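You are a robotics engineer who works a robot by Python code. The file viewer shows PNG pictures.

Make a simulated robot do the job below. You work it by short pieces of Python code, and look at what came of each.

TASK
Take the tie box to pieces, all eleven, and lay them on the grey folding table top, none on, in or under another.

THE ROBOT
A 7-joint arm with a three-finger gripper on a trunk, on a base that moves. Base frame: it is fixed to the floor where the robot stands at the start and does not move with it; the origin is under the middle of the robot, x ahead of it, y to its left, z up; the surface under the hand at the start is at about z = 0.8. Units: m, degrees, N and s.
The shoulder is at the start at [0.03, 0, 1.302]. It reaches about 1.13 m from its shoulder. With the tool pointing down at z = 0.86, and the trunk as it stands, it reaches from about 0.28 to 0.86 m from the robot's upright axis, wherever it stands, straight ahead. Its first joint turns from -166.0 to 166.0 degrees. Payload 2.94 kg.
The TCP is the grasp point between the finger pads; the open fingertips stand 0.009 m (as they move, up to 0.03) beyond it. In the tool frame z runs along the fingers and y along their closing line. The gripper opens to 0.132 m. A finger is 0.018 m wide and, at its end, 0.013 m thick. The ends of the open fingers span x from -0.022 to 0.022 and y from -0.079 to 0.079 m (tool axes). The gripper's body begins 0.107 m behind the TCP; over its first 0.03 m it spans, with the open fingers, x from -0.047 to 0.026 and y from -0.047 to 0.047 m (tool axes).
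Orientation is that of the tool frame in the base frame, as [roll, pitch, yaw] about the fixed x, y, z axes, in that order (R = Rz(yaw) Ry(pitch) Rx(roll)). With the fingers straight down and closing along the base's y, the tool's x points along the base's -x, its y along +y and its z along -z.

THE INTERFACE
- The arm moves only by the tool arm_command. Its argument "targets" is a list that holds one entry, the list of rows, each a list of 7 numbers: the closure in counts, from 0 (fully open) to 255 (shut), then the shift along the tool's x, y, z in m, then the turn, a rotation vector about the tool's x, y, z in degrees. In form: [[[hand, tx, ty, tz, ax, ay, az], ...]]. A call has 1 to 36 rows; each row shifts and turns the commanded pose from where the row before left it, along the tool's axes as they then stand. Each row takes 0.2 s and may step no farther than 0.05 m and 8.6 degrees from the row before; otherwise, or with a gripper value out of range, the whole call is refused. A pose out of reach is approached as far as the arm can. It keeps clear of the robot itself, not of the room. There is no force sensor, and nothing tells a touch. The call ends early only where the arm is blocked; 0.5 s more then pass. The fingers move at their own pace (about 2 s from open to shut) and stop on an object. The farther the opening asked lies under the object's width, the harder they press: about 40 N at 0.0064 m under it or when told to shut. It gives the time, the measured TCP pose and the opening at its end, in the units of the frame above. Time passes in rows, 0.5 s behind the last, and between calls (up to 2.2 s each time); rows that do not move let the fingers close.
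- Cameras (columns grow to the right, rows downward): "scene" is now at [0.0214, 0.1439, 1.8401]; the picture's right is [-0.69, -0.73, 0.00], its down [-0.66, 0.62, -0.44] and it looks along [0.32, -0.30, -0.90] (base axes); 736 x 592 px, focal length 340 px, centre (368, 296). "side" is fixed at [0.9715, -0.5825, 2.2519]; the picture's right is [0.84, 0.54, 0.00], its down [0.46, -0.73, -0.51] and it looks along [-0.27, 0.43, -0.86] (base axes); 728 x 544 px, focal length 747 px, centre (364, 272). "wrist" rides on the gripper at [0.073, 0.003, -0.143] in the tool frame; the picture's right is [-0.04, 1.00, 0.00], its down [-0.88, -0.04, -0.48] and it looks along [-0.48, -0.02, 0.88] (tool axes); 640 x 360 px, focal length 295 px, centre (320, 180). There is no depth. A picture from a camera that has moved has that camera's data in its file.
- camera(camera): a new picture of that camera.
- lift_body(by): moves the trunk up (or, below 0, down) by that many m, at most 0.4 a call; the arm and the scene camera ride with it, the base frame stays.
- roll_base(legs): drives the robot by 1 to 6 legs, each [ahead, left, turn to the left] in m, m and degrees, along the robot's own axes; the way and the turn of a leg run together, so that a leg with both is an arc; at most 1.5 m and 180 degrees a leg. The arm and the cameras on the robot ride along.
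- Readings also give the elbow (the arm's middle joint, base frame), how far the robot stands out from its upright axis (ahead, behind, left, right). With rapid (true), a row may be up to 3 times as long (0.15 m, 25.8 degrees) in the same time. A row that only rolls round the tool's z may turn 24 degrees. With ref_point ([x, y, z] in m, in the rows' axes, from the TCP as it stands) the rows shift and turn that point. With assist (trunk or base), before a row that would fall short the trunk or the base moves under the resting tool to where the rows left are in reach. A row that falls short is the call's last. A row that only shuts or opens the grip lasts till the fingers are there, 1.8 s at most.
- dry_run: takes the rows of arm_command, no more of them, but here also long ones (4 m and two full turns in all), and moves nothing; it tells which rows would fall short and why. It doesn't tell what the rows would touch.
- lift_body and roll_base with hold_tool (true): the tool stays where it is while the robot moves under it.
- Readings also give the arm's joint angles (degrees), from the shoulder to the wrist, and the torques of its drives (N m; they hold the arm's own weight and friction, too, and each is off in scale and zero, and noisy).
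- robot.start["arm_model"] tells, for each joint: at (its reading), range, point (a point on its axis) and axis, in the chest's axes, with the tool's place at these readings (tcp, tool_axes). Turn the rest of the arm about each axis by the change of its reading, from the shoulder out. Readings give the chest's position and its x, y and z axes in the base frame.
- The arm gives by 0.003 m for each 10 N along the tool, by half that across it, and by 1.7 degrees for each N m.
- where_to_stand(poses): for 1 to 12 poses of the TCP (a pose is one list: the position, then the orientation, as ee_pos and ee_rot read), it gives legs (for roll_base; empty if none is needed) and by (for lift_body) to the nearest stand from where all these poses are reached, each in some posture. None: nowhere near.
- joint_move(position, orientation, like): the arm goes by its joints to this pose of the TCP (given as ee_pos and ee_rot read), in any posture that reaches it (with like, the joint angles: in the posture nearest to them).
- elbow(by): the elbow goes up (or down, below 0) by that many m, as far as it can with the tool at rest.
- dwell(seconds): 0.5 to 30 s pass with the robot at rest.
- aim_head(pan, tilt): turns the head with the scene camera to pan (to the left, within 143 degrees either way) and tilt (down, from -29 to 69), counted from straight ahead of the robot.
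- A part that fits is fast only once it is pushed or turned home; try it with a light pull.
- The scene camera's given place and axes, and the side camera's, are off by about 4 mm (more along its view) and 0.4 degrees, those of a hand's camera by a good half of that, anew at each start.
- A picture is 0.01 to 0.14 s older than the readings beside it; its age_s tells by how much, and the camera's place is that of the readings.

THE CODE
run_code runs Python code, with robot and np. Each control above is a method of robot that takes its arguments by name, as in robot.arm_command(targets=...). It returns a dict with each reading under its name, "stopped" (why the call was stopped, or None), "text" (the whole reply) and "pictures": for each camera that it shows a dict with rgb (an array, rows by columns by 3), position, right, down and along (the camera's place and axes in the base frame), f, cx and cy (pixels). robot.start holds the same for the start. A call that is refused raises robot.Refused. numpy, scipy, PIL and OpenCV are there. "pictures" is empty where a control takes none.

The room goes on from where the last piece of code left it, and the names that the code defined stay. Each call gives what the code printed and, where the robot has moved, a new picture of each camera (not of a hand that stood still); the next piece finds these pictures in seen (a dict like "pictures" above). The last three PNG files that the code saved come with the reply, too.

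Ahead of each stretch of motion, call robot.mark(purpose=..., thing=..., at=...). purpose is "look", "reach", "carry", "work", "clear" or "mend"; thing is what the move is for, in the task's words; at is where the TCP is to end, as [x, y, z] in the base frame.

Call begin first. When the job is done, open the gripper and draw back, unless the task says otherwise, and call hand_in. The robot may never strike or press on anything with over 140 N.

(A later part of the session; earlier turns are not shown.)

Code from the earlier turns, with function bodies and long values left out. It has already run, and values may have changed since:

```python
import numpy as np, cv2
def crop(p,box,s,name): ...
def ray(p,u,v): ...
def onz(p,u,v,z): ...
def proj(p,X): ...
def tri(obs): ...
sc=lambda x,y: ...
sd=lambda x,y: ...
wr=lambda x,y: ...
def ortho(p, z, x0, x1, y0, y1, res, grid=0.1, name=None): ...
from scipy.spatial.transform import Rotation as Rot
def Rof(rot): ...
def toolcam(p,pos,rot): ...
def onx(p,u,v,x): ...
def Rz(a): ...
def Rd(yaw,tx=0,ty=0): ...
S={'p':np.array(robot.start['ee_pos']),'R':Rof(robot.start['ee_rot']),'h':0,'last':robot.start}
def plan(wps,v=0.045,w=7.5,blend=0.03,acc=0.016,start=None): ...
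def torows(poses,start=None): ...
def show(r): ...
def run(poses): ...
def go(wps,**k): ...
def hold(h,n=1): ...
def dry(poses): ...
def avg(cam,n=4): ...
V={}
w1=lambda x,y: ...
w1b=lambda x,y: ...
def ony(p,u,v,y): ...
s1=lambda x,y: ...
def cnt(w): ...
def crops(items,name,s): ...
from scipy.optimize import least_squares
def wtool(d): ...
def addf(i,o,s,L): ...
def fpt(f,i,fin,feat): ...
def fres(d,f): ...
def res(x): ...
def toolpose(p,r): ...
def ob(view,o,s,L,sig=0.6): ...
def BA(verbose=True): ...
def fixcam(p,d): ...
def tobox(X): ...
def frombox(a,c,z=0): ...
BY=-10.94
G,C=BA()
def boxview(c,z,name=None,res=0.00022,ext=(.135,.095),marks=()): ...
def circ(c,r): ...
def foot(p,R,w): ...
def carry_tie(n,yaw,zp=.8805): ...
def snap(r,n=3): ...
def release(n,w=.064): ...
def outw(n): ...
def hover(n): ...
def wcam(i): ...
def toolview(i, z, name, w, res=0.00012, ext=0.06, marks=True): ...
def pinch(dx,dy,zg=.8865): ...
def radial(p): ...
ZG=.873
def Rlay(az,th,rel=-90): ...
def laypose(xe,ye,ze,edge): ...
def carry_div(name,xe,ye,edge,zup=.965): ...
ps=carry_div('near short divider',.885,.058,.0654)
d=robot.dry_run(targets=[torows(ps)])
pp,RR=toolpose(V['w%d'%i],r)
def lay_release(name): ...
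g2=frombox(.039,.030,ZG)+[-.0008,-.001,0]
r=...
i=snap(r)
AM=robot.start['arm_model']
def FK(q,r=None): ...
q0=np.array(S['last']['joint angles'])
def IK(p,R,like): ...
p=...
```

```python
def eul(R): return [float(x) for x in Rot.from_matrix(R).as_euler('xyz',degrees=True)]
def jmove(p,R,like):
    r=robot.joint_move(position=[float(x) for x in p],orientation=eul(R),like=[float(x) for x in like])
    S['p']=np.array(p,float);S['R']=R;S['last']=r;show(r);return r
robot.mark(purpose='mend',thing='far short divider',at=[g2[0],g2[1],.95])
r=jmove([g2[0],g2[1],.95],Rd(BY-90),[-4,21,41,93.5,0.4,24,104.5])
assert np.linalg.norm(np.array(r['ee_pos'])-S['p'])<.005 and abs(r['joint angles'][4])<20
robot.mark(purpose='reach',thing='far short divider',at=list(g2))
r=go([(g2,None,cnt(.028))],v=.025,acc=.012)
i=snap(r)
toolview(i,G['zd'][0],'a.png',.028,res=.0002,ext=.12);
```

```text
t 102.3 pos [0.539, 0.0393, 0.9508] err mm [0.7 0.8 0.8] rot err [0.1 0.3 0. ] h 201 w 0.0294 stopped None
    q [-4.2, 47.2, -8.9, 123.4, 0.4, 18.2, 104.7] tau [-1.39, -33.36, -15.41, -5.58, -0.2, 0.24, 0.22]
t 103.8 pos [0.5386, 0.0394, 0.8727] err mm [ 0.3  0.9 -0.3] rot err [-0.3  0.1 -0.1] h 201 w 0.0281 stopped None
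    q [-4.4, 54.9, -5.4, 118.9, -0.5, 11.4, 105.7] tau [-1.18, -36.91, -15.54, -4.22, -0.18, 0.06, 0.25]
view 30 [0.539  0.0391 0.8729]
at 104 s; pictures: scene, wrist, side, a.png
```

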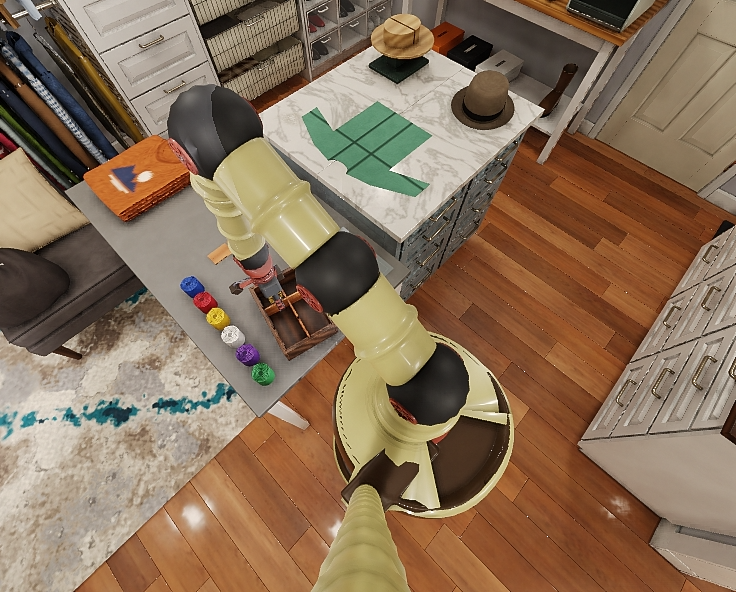

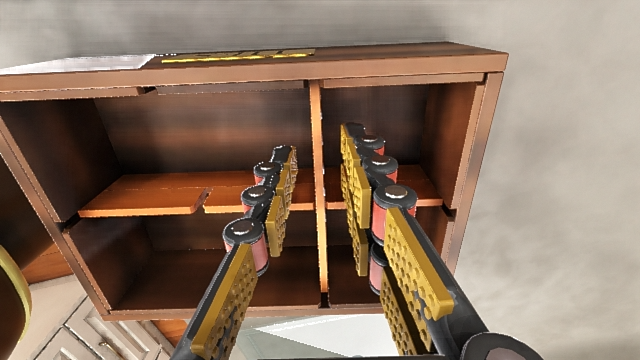

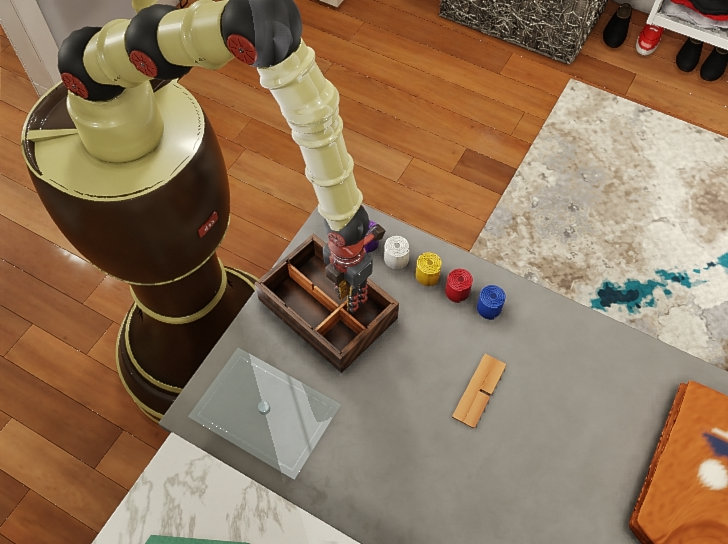

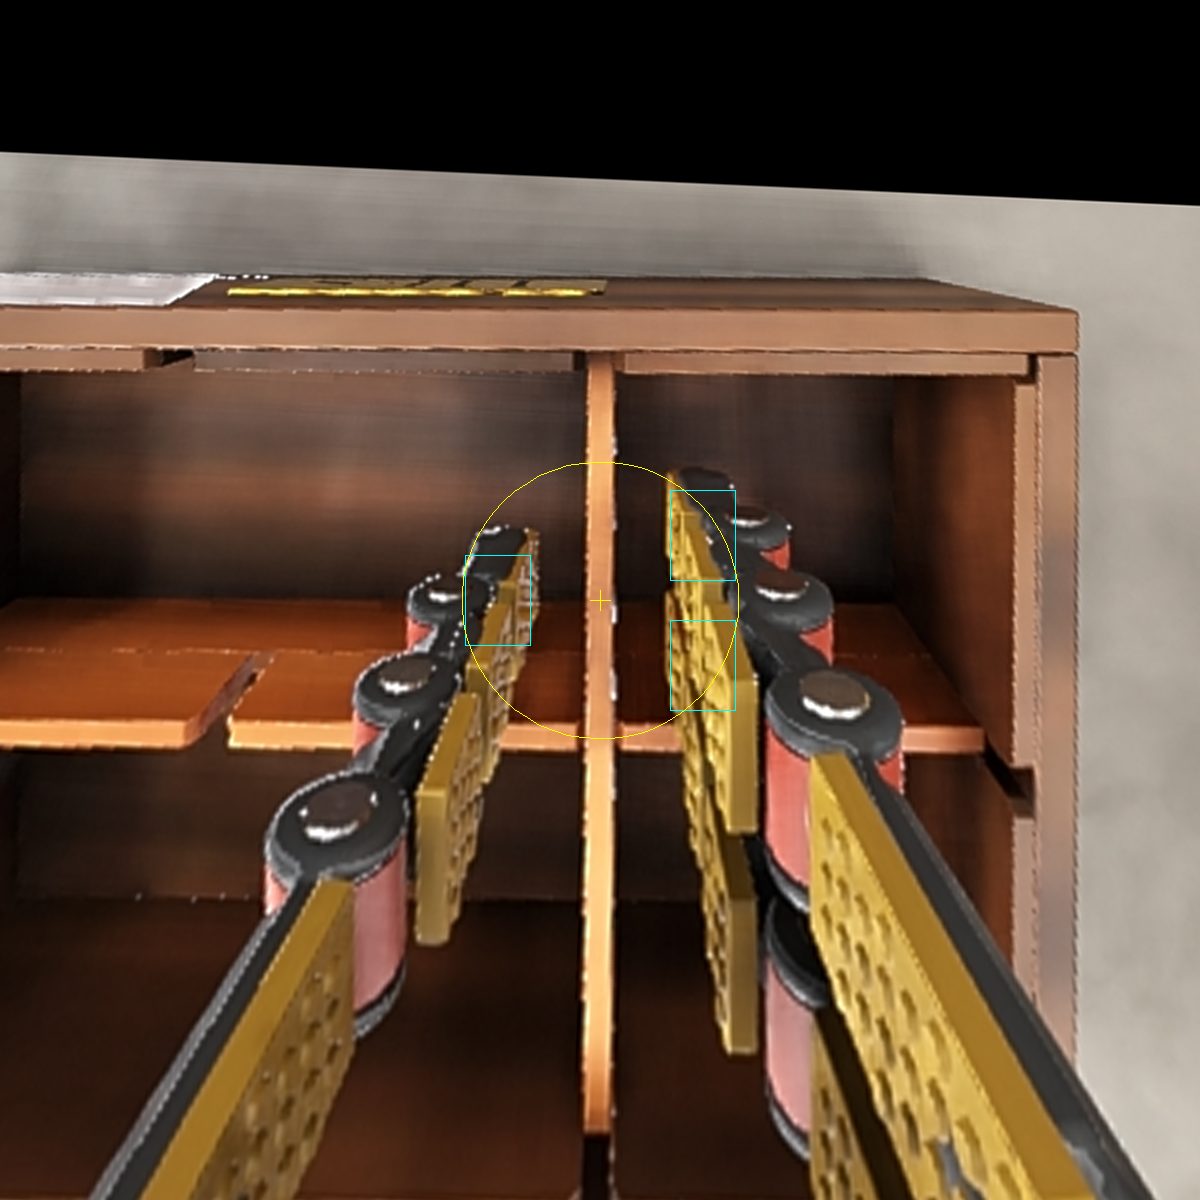

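```python
r=run(hold(255,2))
assert .002<r['grip_width']<.007
p=S['p'].copy();zg=r['ee_pos'][2]
robot.mark(purpose='work',thing='far short divider',at=[p[0],p[1],.965])
r=go([([p[0],p[1],.94],None,None,.014),([p[0],p[1],.965],None,None,.02)],v=.02,acc=.007)
i=snap(r)
def jcheck(p1,R1,pts):
    q0=np.array(S['last']['joint angles']);like=q0.copy();like[4]=0
    like[5]=-20 if R1[2,2]>-.9 else 20
    q1=IK(p1,R1,like);print(q1.round(1))
    for t in np.linspace(0,1,11):
        p,R=FK(q0+(q1-q0)*t);print(p.round(3),[(p+R@x).round(3) for x in pts])
    return q1
q,RL,az=laypose(.805,.056,.801,.0654)
q1=jcheck(q+[0,0,.055],RL,[[.053,0,.0654],[-.11,0,.0654],[0,-.047,-.107]])
```

```text
t 105.2 pos [0.5389, 0.0391, 0.8727] err mm [ 0.6  0.6 -0.3] rot err [-0.3  0.1 -0.1] h 255 w 0.0049 stopped None
    q [-4.3, 54.9, -5.4, 118.9, -0.7, 11.4, 106.0] tau [-0.84, -35.85, -14.61, -3.11, -0.2, 0.45, 0.21]
t 107.4 pos [0.54, 0.0386, 0.9646] err mm [ 1.7  0.1 -0.4] rot err [-0.2  0.   0. ] h 255 w 0.0049 stopped None
    q [-4.4, 44.4, -7.0, 122.8, -0.4, 19.6, 105.6] tau [-0.43, -34.13, -15.09, -5.88, -0.14, 0.05, 0.21]
view 31 [0.5403 0.0382 0.9645]
[ -3.7  62.1  -4.5 109.8  -0.7 -32.5  90.5]
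[0.537 0.042 0.968] [array([0.547, 0.093, 0.902]), array([ 0.516, -0.067,  0.903]), array([0.49 , 0.051, 1.074])]
[0.563 0.043 0.955] [array([0.577, 0.096, 0.891]), array([ 0.55 , -0.065,  0.888]), array([0.508, 0.051, 1.058])]
[0.589 0.045 0.944] [array([0.606, 0.098, 0.881]), array([ 0.584, -0.064,  0.876]), array([0.526, 0.05 , 1.043])]
[0.614 0.046 0.935] [array([0.635, 0.1  , 0.873]), array([ 0.618, -0.062,  0.867]), array([0.544, 0.05 , 1.028])]
[0.638 0.047 0.927] [array([0.663, 0.101, 0.867]), array([ 0.65 , -0.061,  0.859]), array([0.561, 0.049, 1.014])]
[0.662 0.048 0.92 ] [array([0.689, 0.103, 0.862]), array([ 0.681, -0.06 ,  0.854]), array([0.578, 0.049, 1.001])]
[0.684 0.05  0.914] [array([0.715, 0.105, 0.858]), array([ 0.711, -0.058,  0.851]), array([0.594, 0.048, 0.988])]
[0.705 0.051 0.91 ] [array([0.739, 0.106, 0.856]), array([ 0.74 , -0.057,  0.85 ]), array([0.609, 0.047, 0.977])]
[0.725 0.051 0.907] [array([0.762, 0.107, 0.855]), array([ 0.767, -0.056,  0.851]), array([0.624, 0.047, 0.966])]
[0.744 0.052 0.905] [array([0.783, 0.108, 0.856]), array([ 0.792, -0.055,  0.853]), array([0.639, 0.046, 0.956])]
[0.761 0.053 0.904] [array([0.803, 0.109, 0.858]), array([ 0.815, -0.054,  0.858]), array([0.652, 0.045, 0.946])]
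at 107 s; pictures: scene, wrist, side
```

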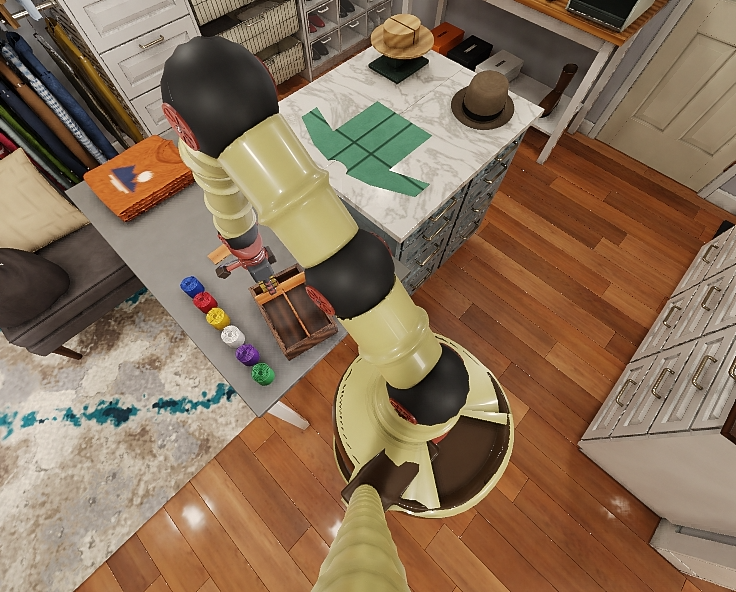

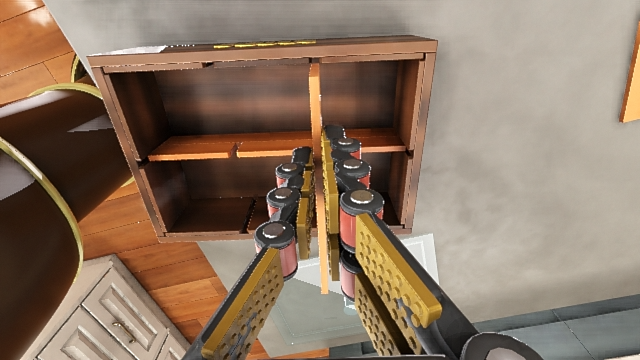

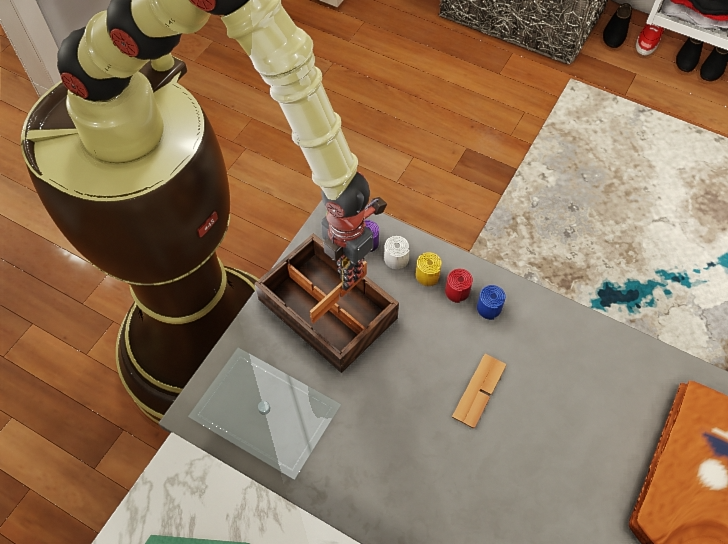

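```python
pre=q+np.array([-.02,-.001,.125]);q0=np.array(S['last']['joint angles'])
for like in([-4,50,-5,115,0,-25,90],[-4,40,20,95,0,-20,90],[-4,30,45,70,0,-12,90]):
    q1=IK(pre,RL,np.array(like,float));m=9
    for t in np.linspace(0,1,41):
        p,R=FK(q0+(q1-q0)*t)
        for x in([.053,0,.0654],[-.11,0,.0654]):
            e=p+R@x
            if e[0]<.66:m=min(m,e[2])
    print(q1.round(1),'lowest edge over box',round(m-.003,3))
print(pre)
```

```text
[ -3.7  52.   -3.2 116.1  -0.8 -30.1  90.5] lowest edge over box 0.882
[ -3.7  37.9  23.6 100.7  -0.8 -27.4  90.6] lowest edge over box 0.884
[ -3.7  22.6  52.   81.3  -1.1 -21.   90.9] lowest edge over box 0.889
[0.7406 0.0518 0.974 ]
at 107 s; pictures: none, as the robot has not moved
```

```python
pre[2]=.985
robot.mark(purpose='carry',thing='far short divider',at=list(q))
r=jmove(pre,RL,[-3.7,37,23,101,-.8,-27,90.5])
assert np.linalg.norm(np.array(r['ee_pos'])-S['p'])<.006 and abs(r['joint angles'][4])<20
ps=plan([(q+[0,0,.04],RL,None,.035),(q+[0,0,.006],None,None,.018),(q,None,None,.005)],v=.04,acc=.012,blend=.02)
d=robot.dry_run(targets=[torows(ps)]);print(d['text']);assert 'every row is in reach' in d['text']
r=run(ps);i=snap(r)
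pp,RR=toolpose(V['w%d'%i],r);print('edge',pp+RR@[.05,-.0025,.0654],pp+RR@[-.11,-.0025,.0654])
```

```text
Traceback (most recent call last):
  File "code41", line 4, in <module>
    r=jmove(pre,RL,[-3.7,37,23,101,-.8,-27,90.5])
  File "code38", line 4, in jmove
    r=robot.joint_move(position=[float(x) for x in p],orientation=eul(R),like=[float(x) for x in like])
Refused: it found no way there; nothing moved
at 107 s; pictures: scene, wrist, side
```

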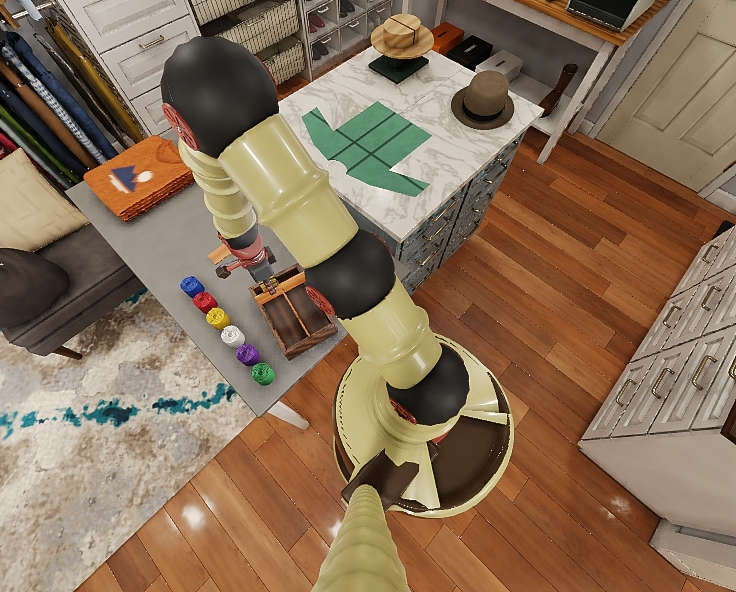

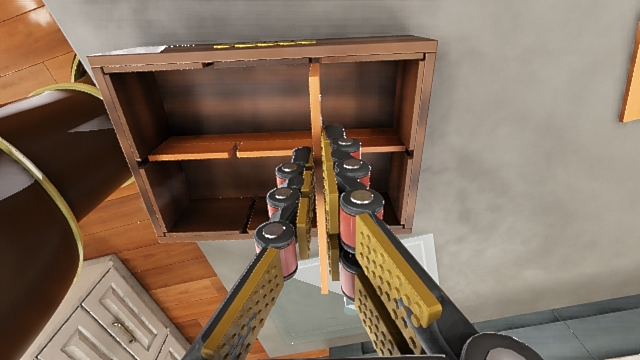

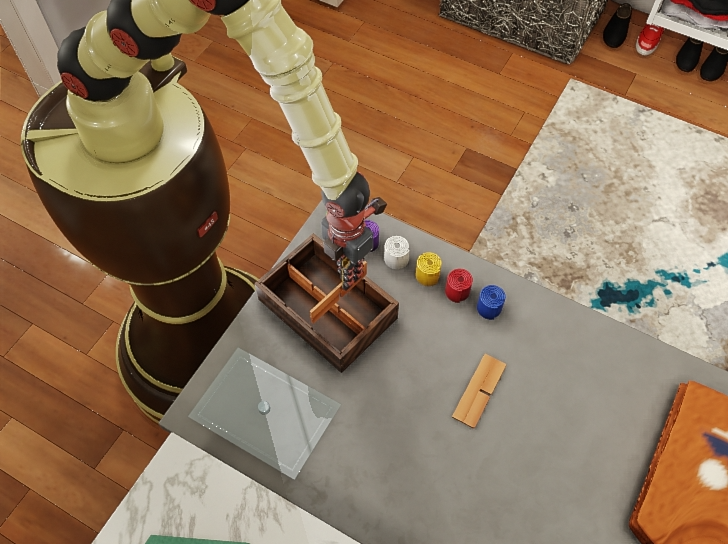

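```python
def inplane(ps):
    out=[]
    for p,R,h in ps:
        az=np.arctan2(p[1],p[0]-.03);n=np.array([-np.sin(az),np.cos(az),0]);z=R[:,2];z2=z-n*(z@n);z2/=np.linalg.norm(z2)
        ax=np.cross(z,z2);out.append((p,Rot.from_rotvec(ax).as_matrix()@R,h))
    return out
ps=inplane(plan([([q[0]-.005,q[1],.962],RL,None),(q+[0,0,.006],None,None,.025),(q,None,None,.005)],v=.042,acc=.014,blend=.04,w=8))
for p,R,h in ps: print(p.round(3),round(np.degrees(np.arccos(-R[2,2])),1),(p+R@[-.11,0,.0654]).round(3))
d=robot.dry_run(targets=[torows(ps)]);print(d['text']);assert 'every row is in reach' in d['text']
robot.mark(purpose='carry',thing='far short divider',at=list(q))
r=run(ps);print(r['text']);i=snap(r)
pp,RR=toolpose(V['w%d'%i],r);print('edge',pp+RR@[.05,-.0025,.0654],pp+RR@[-.11,-.0025,.0654])
```

```text
[0.544 0.039 0.965] 1.2 [ 0.525 -0.069  0.899]
[0.562 0.04  0.965] 4.8 [ 0.549 -0.068  0.897]
[0.59  0.042 0.964] 10.8 [ 0.589 -0.066  0.896]
[0.626 0.044 0.964] 18.2 [ 0.638 -0.064  0.896]
[0.662 0.047 0.963] 25.6 [ 0.687 -0.061  0.899]
[0.698 0.049 0.963] 33.0 [ 0.735 -0.058  0.904]
[0.731 0.051 0.961] 40.2 [ 0.779 -0.056  0.909]
[0.748 0.052 0.95 ] 45.0 [ 0.802 -0.054  0.904]
[0.757 0.053 0.928] 45.0 [ 0.811 -0.054  0.881]
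[0.758 0.053 0.903] 45.0 [ 0.812 -0.054  0.857]
[0.76  0.053 0.879] 45.0 [ 0.814 -0.054  0.833]
[0.76  0.053 0.86 ] 45.0 [ 0.814 -0.054  0.814]
[0.761 0.053 0.853] 45.0 [ 0.815 -0.054  0.807]
[0.761 0.053 0.849] 45.0 [ 0.815 -0.054  0.803]
every row is in reach
t 110.8 pos [0.76, 0.0522, 0.8494] err mm [-0.6 -0.6  0.4] rot err [-0.1  0.1  0.3] h 255 w 0.0049 stopped None
    q [-4.1, 65.0, 1.8, 103.4, -0.1, -35.6, 89.8] tau [-1.09, -42.04, -17.66, -5.6, -0.08, -2.11, 0.26]
clock: 110.8
ee_pos: [0.76, 0.0522, 0.8494]
ee_rot: [135.1, 0.1, 94.4]
grip_width: 0.0049
joint angles: [-4.1, 65.0, 1.8, 103.4, -0.1, -35.6, 89.8]
joint torques: [-1.09, -42.04, -17.66, -5.6, -0.08, -2.11, 0.26]
elbow: [0.4551, 0.0306, 1.4424]
joints allow a turn about the tool's z of: [80.0, -260.0]
trunk travel left (down, up): [-0.363, 0.177]
robot x, y, heading: [0.0027, -0.0016, -0.2]
stands out: [0.79, 0.27, 0.27, 0.27]
chest position: [0.0083, 0.0002, 1.297]
chest axes: [[1.0, 0.0, -0.0063], [0.0, 1.0, -0.0013], [0.0063, 0.0013, 1.0]]
head pan, tilt: [-43.3, 63.9]
view 32 [0.7599 0.0526 0.8489]
edge [0.8005 0.1057 0.8008] [ 0.8124 -0.0539  0.801 ]
at 111 s; pictures: scene, wrist, side
```

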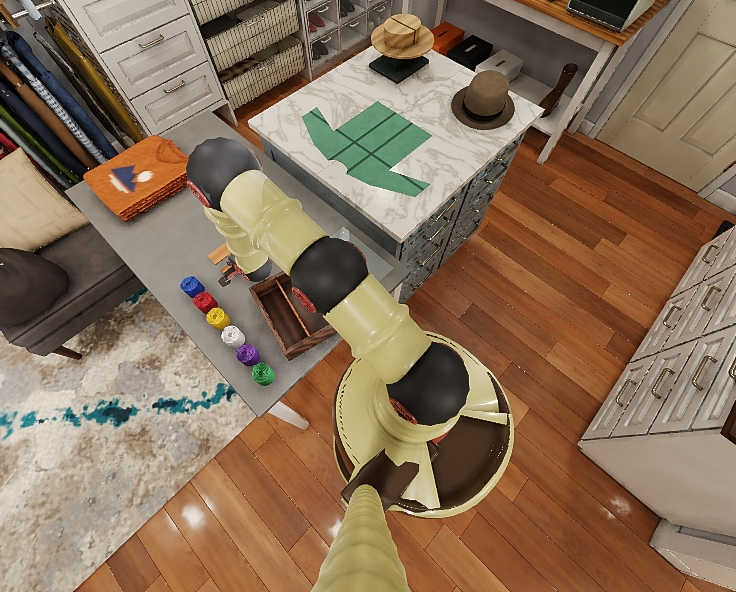

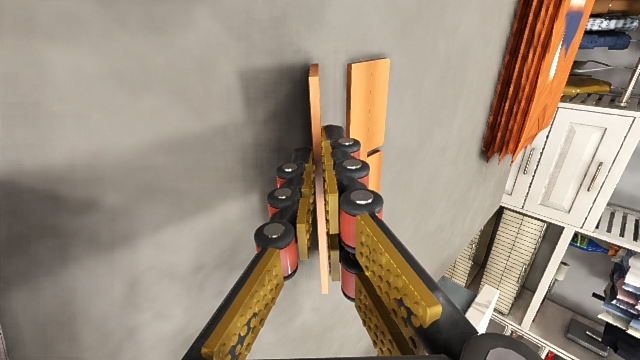

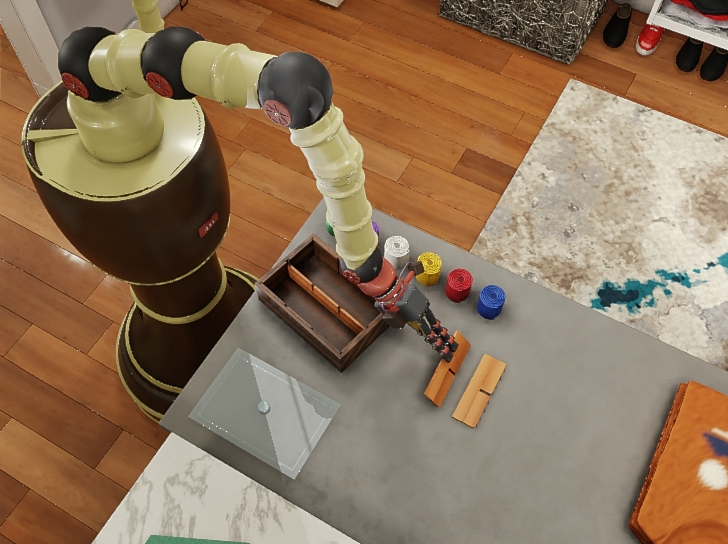

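```python
r=lay_release('far short divider');i=snap(r)
g3=frombox(0,.0003,ZG)+[-.0005,-.0005,0];p=S['p']
ps=inplane(plan([([p[0]-.02,p[1]-.001,.93],Rlay(4,42),None),([.55,.03,.955],Rlay(3,3,-70),cnt(.028)),([g3[0],g3[1],.935],Rd(BY-4),None),(g3,Rd(BY),None,.02)],v=.042,acc=.014,blend=.025,w=8))
for a,R,h in ps: print(a.round(3),round(np.degrees(np.arccos(min(1,-R[2,2]))),1),np.round(eul(R),1),(a+R@[0,-.047,-.107]).round(3))
dry(ps)
```

```text
t 111.7 pos [0.7587, 0.0527, 0.849] err mm [-1.9 -0.1 -0. ] rot err [-0.2  0.2  0.2] h 185 w 0.0359 stopped None
    q [-4.2, 65.0, 1.8, 103.5, 0.1, -35.5, 89.7] tau [-0.89, -41.19, -17.71, -5.67, -0.09, -2.12, 0.22]
t 113.4 pos [0.7243, 0.0517, 0.8599] err mm [-1.4  1.4 -1.1] rot err [-0.2  0.2  0.2] h 185 w 0.0359 stopped None
    q [-4.2, 61.5, 3.9, 108.7, 0.2, -39.3, 89.7] tau [-0.89, -39.37, -16.58, -5.07, -0.2, -2.16, 0.25]
view 33 [0.7251 0.0514 0.8606]
[0.724 0.05  0.867] 44.7 [135.3  -0.   94.1] [0.616 0.042 0.91 ]
[0.719 0.05  0.886] 43.9 [136.1  -0.   94.1] [0.611 0.042 0.93 ]
[0.709 0.049 0.916] 42.6 [137.4  -0.1  94.1] [0.602 0.042 0.963]
[0.686 0.047 0.933] 37.1 [142.9   1.4  95.9] [0.584 0.038 0.99 ]
[0.659 0.043 0.938] 30.2 [149.9   2.9  98.9] [0.565 0.032 1.007]
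[0.631 0.04  0.942] 23.3 [157.    3.7 102.4] [0.547 0.027 1.022]
[0.603 0.037 0.946] 16.3 [164.1   3.6 106. ] [0.53  0.021 1.036]
[0.576 0.033 0.951] 9.4 [171.    2.7 109.7] [0.515 0.016 1.049]
[0.55  0.029 0.952] 3.0 [177.2   1.  113.5] [0.501 0.01  1.056]
[0.541 0.028 0.951] 2.5 [177.7   1.2 121.1] [0.497 0.003 1.056]
[0.533 0.026 0.949] 2.1 [178.3   1.2 128.8] [ 0.493 -0.004  1.054]
[0.525 0.024 0.946] 1.7 [178.8   1.1 136.4] [ 0.49  -0.01   1.052]
[0.517 0.022 0.943] 1.2 [179.3   0.9 144.1] [ 0.487 -0.016  1.049]
[0.51  0.021 0.94 ] 0.7 [179.6   0.6 151.7] [ 0.486 -0.021  1.046]
[0.504 0.019 0.935] 0.3 [179.9   0.3 159.1] [ 0.487 -0.024  1.042]
[0.501 0.019 0.931] 0.0 [180.    0.  164.4] [ 0.488 -0.027  1.038]
[0.495 0.017 0.916] 0.0 [180.    0.  166.3] [ 0.484 -0.028  1.023]
[0.495 0.017 0.897] 0.0 [180.    0.  167.5] [ 0.485 -0.029  1.004]
[0.495 0.017 0.879] 0.0 [-180.     0.   168.6] [ 0.485 -0.029  0.986]
[0.495 0.017 0.873] 0.0 [180.    0.  169.1] [ 0.486 -0.029  0.98 ]
every row is in reach
at 113 s; pictures: scene, wrist, side, a.png
```

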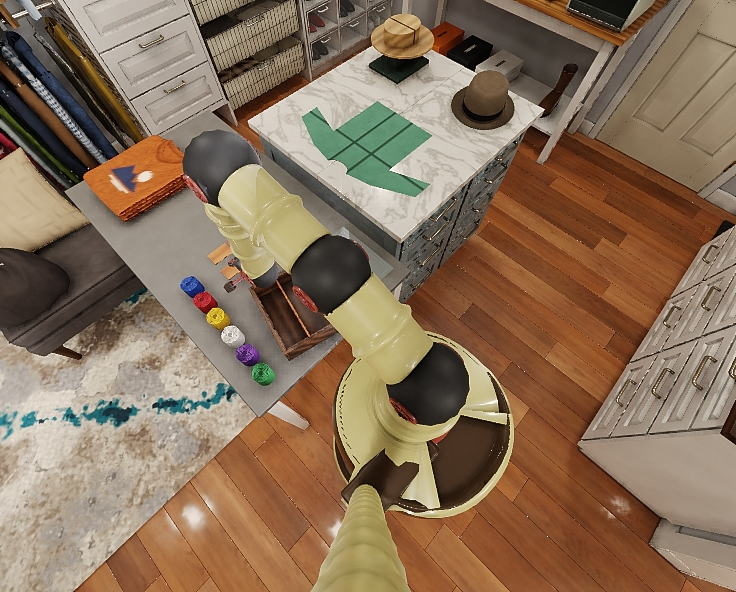

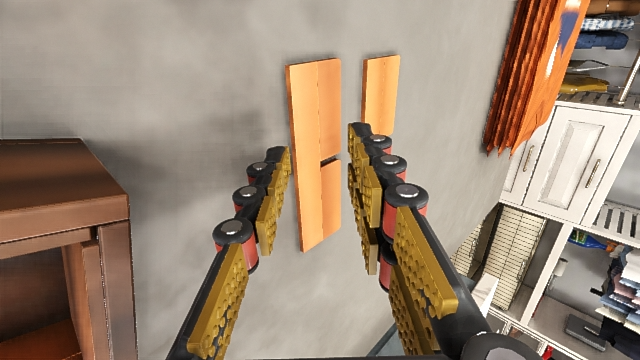

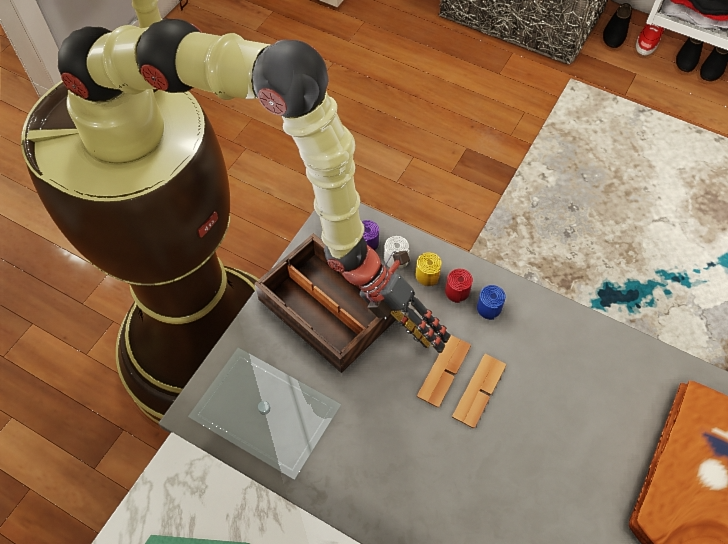

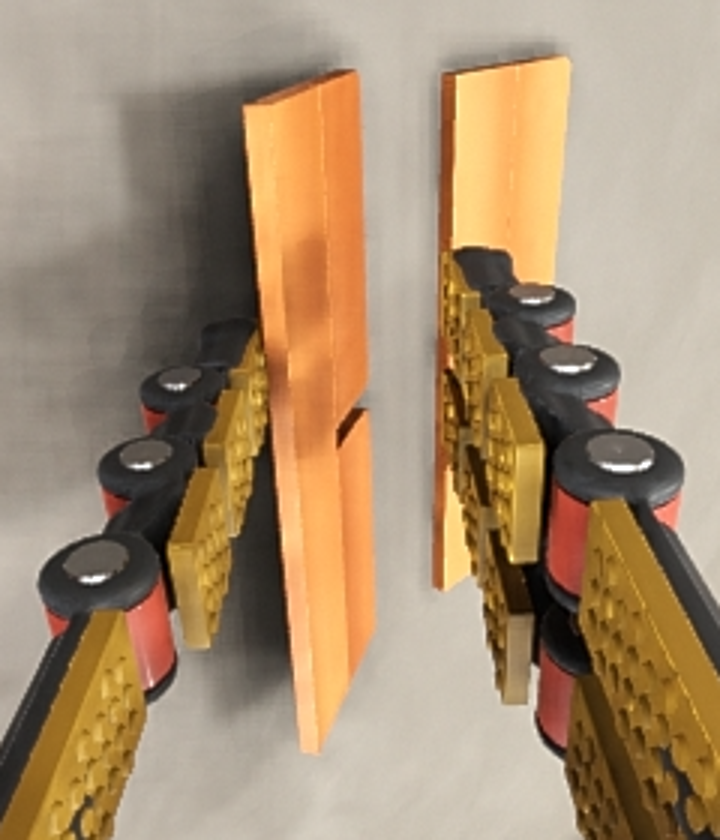

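```python
robot.mark(purpose='reach',thing='long divider',at=list(g3))
r=run(ps);print(r['text']);i=snap(r)
toolview(i,G['zd'][0],'a.png',.028,res=.00022,ext=.135);
```

```text
t 118.2 pos [0.4959, 0.0178, 0.8745] err mm [1.2 0.4 1.5] rot err [-0.1 -0.2 -0.2] h 201 w 0.0282 stopped None
    q [-2.1, 46.8, 7.1, 119.2, -0.8, 6.5, 13.8] tau [-0.49, -33.42, -14.7, -3.18, -0.06, 0.21, 0.22]
clock: 118.2
ee_pos: [0.4959, 0.0178, 0.8745]
ee_rot: [-179.9, 0.2, 168.9]
grip_width: 0.0282
joint angles: [-2.1, 46.8, 7.1, 119.2, -0.8, 6.5, 13.8]
joint torques: [-0.49, -33.42, -14.7, -3.18, -0.06, 0.21, 0.22]
elbow: [0.3966, 0.0111, 1.5508]
joints allow a turn about the tool's z of: [160.0, -190.0]
trunk travel left (down, up): [-0.363, 0.177]
robot x, y, heading: [0.0027, -0.0016, -0.2]
stands out: [0.544, 0.27, 0.27, 0.27]
chest position: [0.0054, 0.0018, 1.2987]
chest axes: [[1.0, 0.0, -0.0052], [0.0, 1.0, -0.0011], [0.0052, 0.0011, 1.0]]
head pan, tilt: [-43.3, 63.9]
view 34 [0.4966 0.018  0.8744]
at 118 s; pictures: scene, wrist, side, a.png
```

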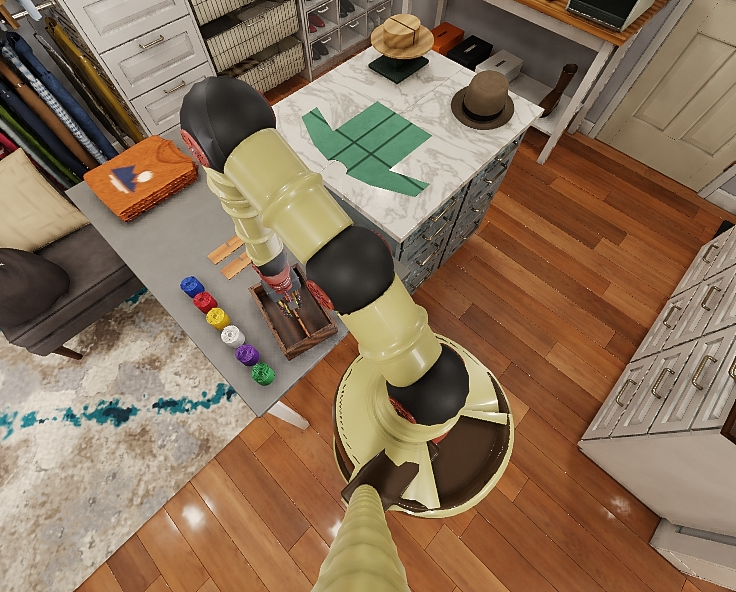

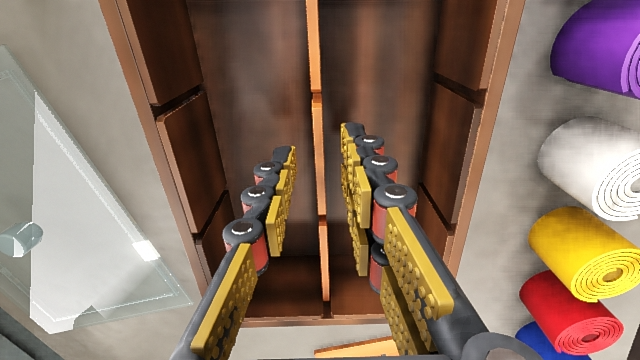

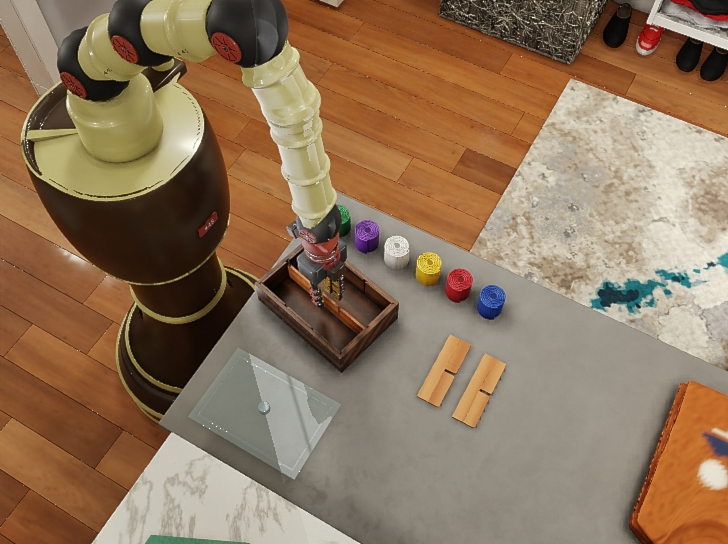

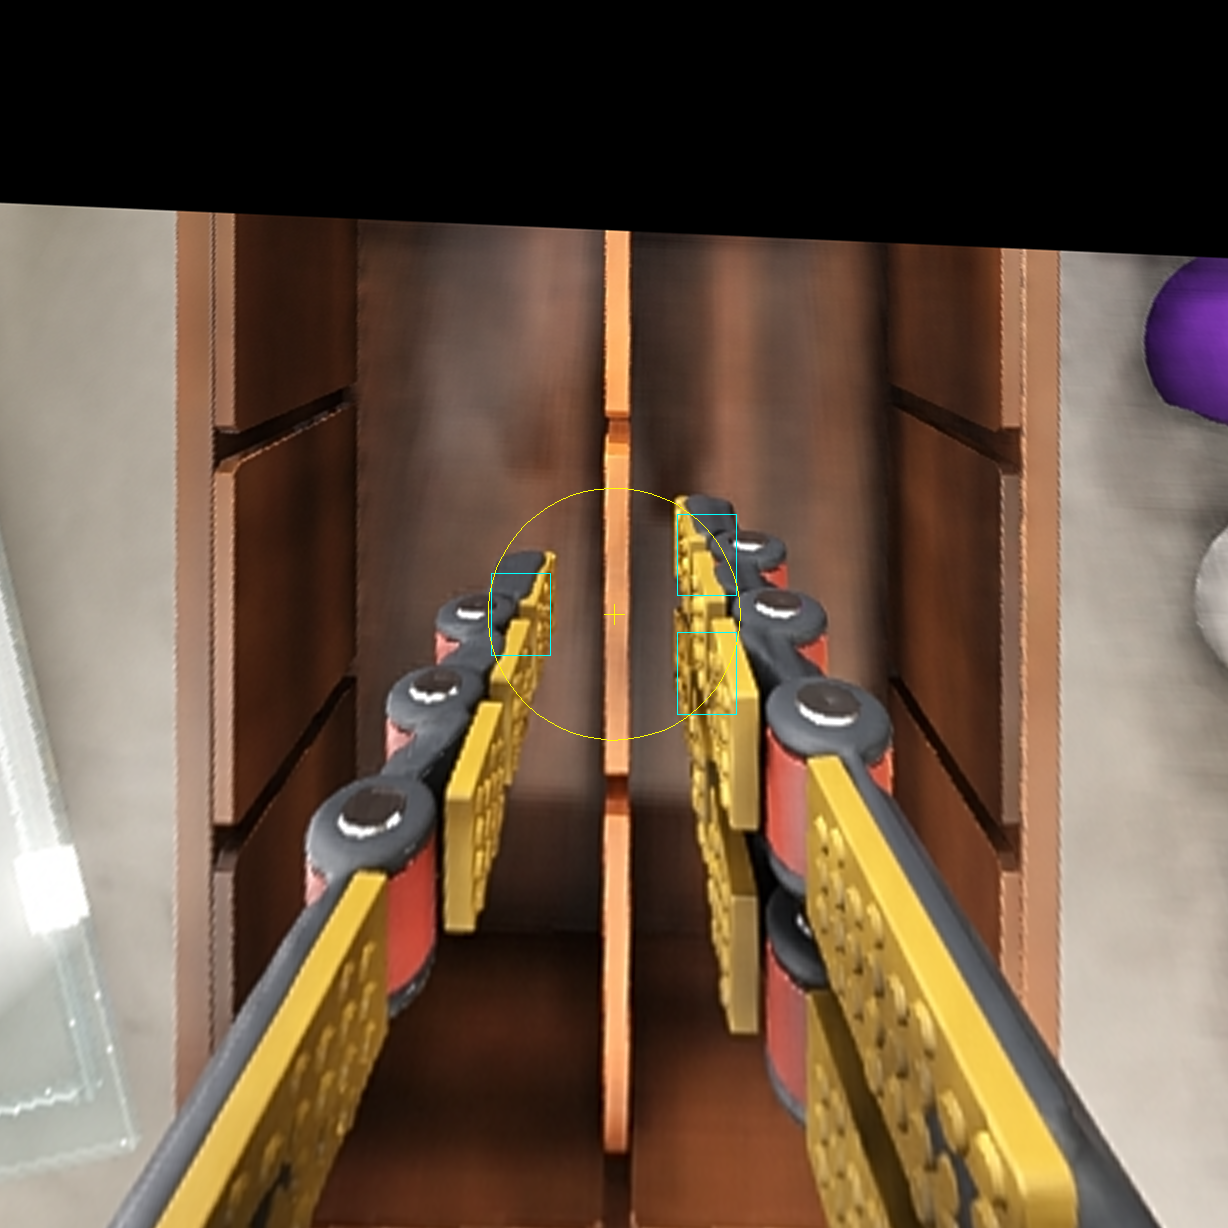

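```python
p=S['p']+S['R']@[0,.0005,0]
r=run([(p,S['R'],cnt(.02)),(p,S['R'],255),(p,S['R'],255)])
assert .002<r['grip_width']<.007
EDGE=(r['ee_pos'][2]+.8744)/2-.8075;print(EDGE)
q,RL,az=laypose(.785,-.215,.801,EDGE);u=Rz(az)@[1,0,0]
mid=np.array([.03,0,.97])+u*.535;hi=q-u*.005;hi[2]=.962
up=plan([([p[0],p[1],.94],None,None,.014),([p[0],p[1],.968],None,None,.02)],v=.02,acc=.007)
robot.mark(purpose='work',thing='long divider',at=[p[0],p[1],.968])
r=run(up);i=snap(r)
ps=inplane(plan([(mid,Rlay(az,0),None),(hi,RL,None),(q+[0,0,.006],None,None,.025),(q,None,None,.005)],v=.042,acc=.014,blend=.035,w=8))
for a,R,h in ps: print(a.round(3),round(np.degrees(np.arccos(min(1,-R[2,2]))),1),(a+R@[.12,0,EDGE]).round(3),(a+R@[-.12,0,EDGE]).round(3))
dry(ps)
```

```text
t 120.2 pos [0.4958, 0.0174, 0.8744] err mm [ 1.  -0.4  1.4] rot err [-0.2 -0.1 -0.2] h 255 w 0.0047 stopped None
    q [-2.0, 46.8, 7.1, 119.2, -1.4, 6.6, 14.4] tau [-0.65, -33.06, -14.51, -3.35, -0.11, 0.2, 0.23]
0.06689999999999996
t 122.5 pos [0.4953, 0.0176, 0.9679] err mm [ 0.5 -0.2 -0.1] rot err [ 0.   0.2 -0.2] h 255 w 0.0047 stopped None
    q [-1.9, 35.8, 4.5, 123.7, 0.3, 15.9, 12.6] tau [-0.47, -30.69, -14.78, -5.24, -0.05, 0.11, 0.21]
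view 35 [0.4958 0.0176 0.9667]
[0.495 0.016 0.968] 0.0 [0.378 0.041 0.901] [ 0.613 -0.01   0.901]
[0.497 0.009 0.968] 0.0 [0.382 0.042 0.901] [ 0.613 -0.024  0.901]
[ 0.501 -0.002  0.968] 0.0 [0.39  0.044 0.901] [ 0.612 -0.047  0.901]
[ 0.505 -0.015  0.968] 0.0 [0.401 0.045 0.902] [ 0.609 -0.075  0.902]
[ 0.509 -0.028  0.969] 0.0 [0.414 0.045 0.902] [ 0.604 -0.102  0.902]
[ 0.513 -0.042  0.969] 0.0 [0.429 0.044 0.902] [ 0.597 -0.127  0.902]
[ 0.517 -0.055  0.969] 0.0 [0.445 0.041 0.902] [ 0.589 -0.151  0.902]
[ 0.521 -0.069  0.969] 0.0 [0.463 0.036 0.902] [ 0.579 -0.174  0.902]
[ 0.525 -0.082  0.969] 0.0 [0.481 0.03  0.902] [ 0.569 -0.194  0.902]
[ 0.529 -0.096  0.969] 0.0 [0.501 0.021 0.902] [ 0.557 -0.212  0.902]
[ 0.533 -0.109  0.97 ] 0.0 [0.521 0.01  0.903] [ 0.545 -0.228  0.903]
[ 0.538 -0.122  0.97 ] 0.0 [ 0.542 -0.002  0.903] [ 0.534 -0.242  0.903]
[ 0.544 -0.133  0.97 ] 0.0 [ 0.564 -0.015  0.903] [ 0.524 -0.251  0.903]
[ 0.555 -0.145  0.969] 1.6 [ 0.59  -0.03   0.903] [ 0.524 -0.261  0.903]
[ 0.584 -0.158  0.968] 9.3 [ 0.628 -0.045  0.902] [ 0.562 -0.276  0.902]
[ 0.617 -0.167  0.967] 17.1 [ 0.669 -0.057  0.903] [ 0.603 -0.288  0.903]
[ 0.65  -0.177  0.966] 24.8 [ 0.71  -0.069  0.905] [ 0.645 -0.3    0.905]
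[ 0.683 -0.186  0.964] 32.6 [ 0.751 -0.081  0.908] [ 0.685 -0.311  0.908]
[ 0.714 -0.195  0.962] 40.1 [ 0.789 -0.091  0.91 ] [ 0.723 -0.322  0.91 ]
[ 0.731 -0.2    0.951] 45.0 [ 0.809 -0.097  0.904] [ 0.743 -0.328  0.904]
[ 0.738 -0.202  0.928] 45.0 [ 0.816 -0.099  0.881] [ 0.751 -0.33   0.881]
[ 0.739 -0.202  0.904] 45.0 [ 0.817 -0.099  0.857] [ 0.752 -0.33   0.857]
[ 0.74  -0.202  0.88 ] 45.0 [ 0.818 -0.1    0.833] [ 0.753 -0.331  0.833]
[ 0.741 -0.202  0.861] 45.0 [ 0.819 -0.1    0.814] [ 0.754 -0.331  0.814]
[ 0.741 -0.203  0.854] 45.0 [ 0.82  -0.1    0.807] [ 0.754 -0.331  0.807]
[ 0.741 -0.203  0.85 ] 45.0 [ 0.82  -0.1    0.803] [ 0.754 -0.331  0.803]
every row is in reach
at 122 s; pictures: scene, wrist, side
```

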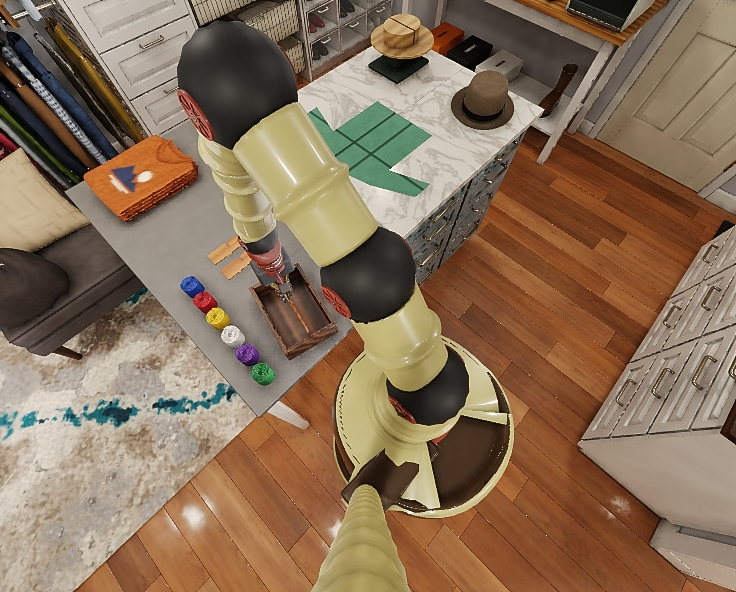

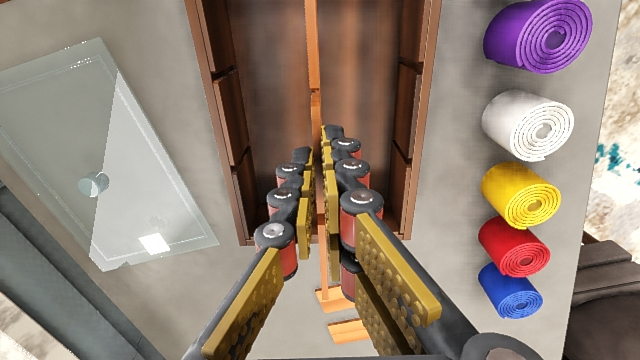

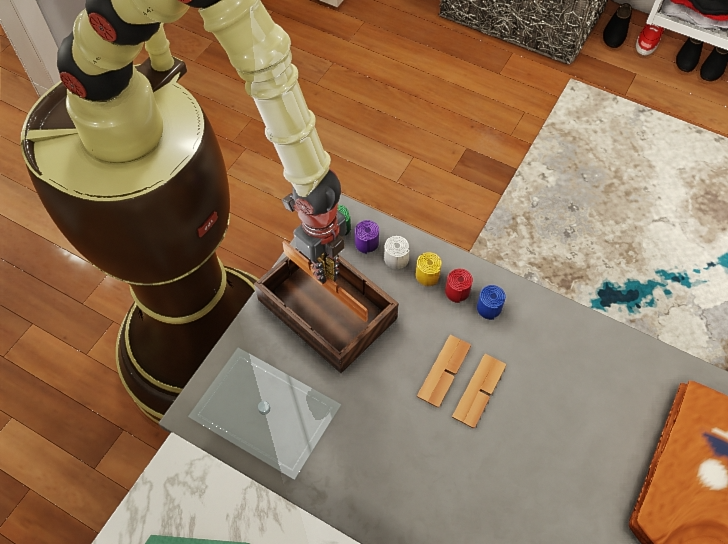

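```python
robot.mark(purpose='carry',thing='long divider',at=list(q))
r=run(ps);print(r['text']);i=snap(r)
pp,RR=toolpose(V['w%d'%i],r);print('edge',pp+RR@[.12,-.0025,EDGE],pp+RR@[-.12,-.0025,EDGE])
```

```text
t 128.8 pos [0.7416, -0.2034, 0.8512] err mm [ 0.4 -0.9  1.1] rot err [ 0.2 -0.2  0.3] h 255 w 0.0047 stopped None
    q [16.3, 59.1, 13.7, 95.2, -0.9, -33.4, 90.5] tau [-0.45, -41.15, -18.37, -6.61, -0.27, -2.21, 0.26]
clock: 128.8
ee_pos: [0.7416, -0.2034, 0.8512]
ee_rot: [134.9, -0.2, 74.4]
grip_width: 0.0047
joint angles: [16.3, 59.1, 13.7, 95.2, -0.9, -33.4, 90.5]
joint torques: [-0.45, -41.15, -18.37, -6.61, -0.27, -2.21, 0.26]
elbow: [0.4321, -0.1165, 1.438]
joints allow a turn about the tool's z of: [80.0, -260.0]
trunk travel left (down, up): [-0.363, 0.177]
robot x, y, heading: [0.0027, -0.0016, -0.2]
stands out: [0.775, 0.27, 0.27, 0.27]
chest position: [0.0084, 0.0004, 1.2967]
chest axes: [[1.0, 0.0, -0.006], [0.0, 1.0, 0.0006], [0.006, -0.0006, 1.0]]
head pan, tilt: [-43.3, 63.9]
view 36 [ 0.7421 -0.2044  0.8512]
edge [ 0.8183 -0.1011  0.8024] [ 0.7537 -0.3322  0.802 ]
at 129 s; pictures: scene, wrist, side
```

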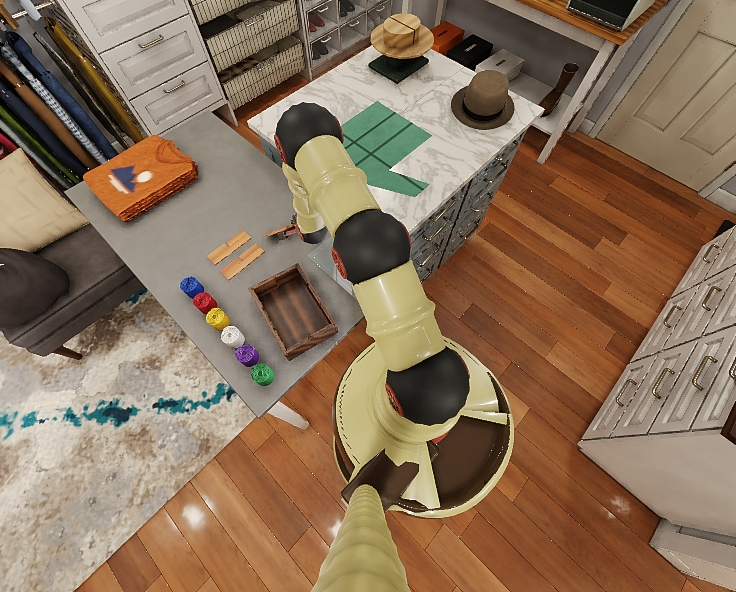

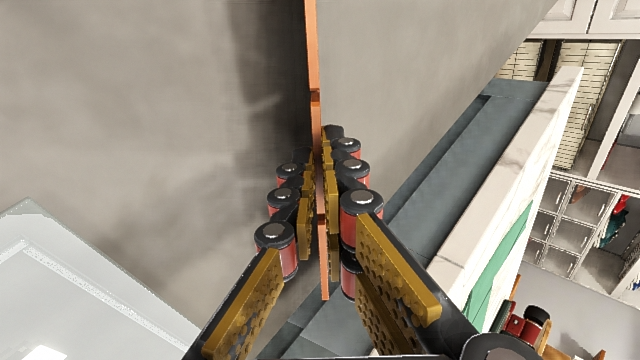

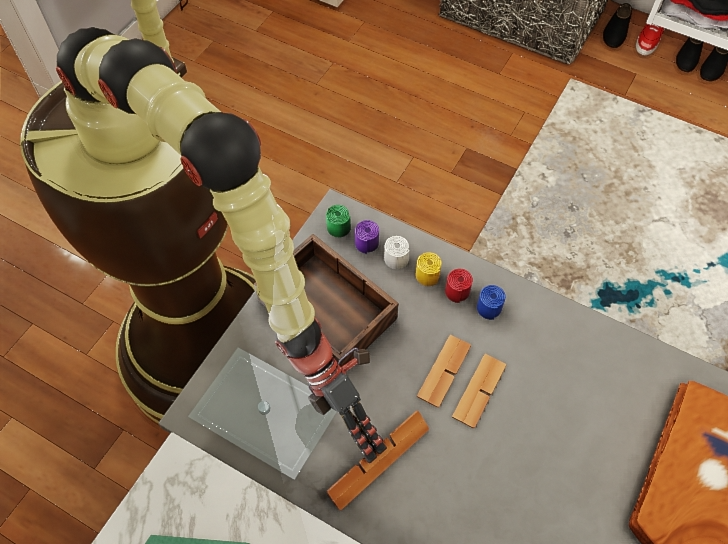

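```python
p=S['p'].copy();R=S['R'];u=R[:,2]*[1,1,0];u/=np.linalg.norm(u)
end=p-u*.06+[0,0,.19]
robot.mark(purpose='clear',thing='long divider',at=list(end))
r=run([(p,R,cnt(.036))])
ps=plan([(p-u*.024,None,None,.012),(p-u*.04+[0,0,.03],None,None,.02),(end,None,0,.03)],acc=.008)
ps+=[(end,R,0)]
d=robot.dry_run(targets=[torows(ps)]);print(d['text']);assert 'every row is in reach' in d['text']
r=run(ps);i=snap(r)
V['s7']=avg('side',6);V['c7']=avg('scene',4)
crop(V['s7'],(150,170,540,530),3,'a.png')
ortho(fixcam(V['s7'],G['ds']),.803,.28,1.0,-.42,.36,.0008,name='b.png');
crop(V['c7'],(160,180,420,420),4,'c.png')
```

```text
t 130.0 pos [0.7398, -0.2031, 0.8497] err mm [-1.4 -0.6 -0.4] rot err [0.  0.1 0.3] h 185 w 0.0362 stopped None
    q [16.3, 59.0, 13.8, 95.3, -1.0, -33.4, 90.5] tau [-1.33, -40.79, -18.35, -6.63, -0.02, -1.99, 0.23]
every row is in reach
t 133.2 pos [0.684, -0.1849, 1.041] err mm [0.5 1.2 0.9] rot err [-0.1  0.1 -0.1] h 0 w 0.132 stopped None
    q [15.9, 32.6, 13.7, 114.7, 0.1, -26.2, 90.0] tau [-0.19, -33.89, -17.8, -7.32, -0.21, -2.09, 0.27]
view 37 [ 0.684  -0.1856  1.0418]
at 133 s; pictures: scene, wrist, side, a.png, b.png, c.png
```

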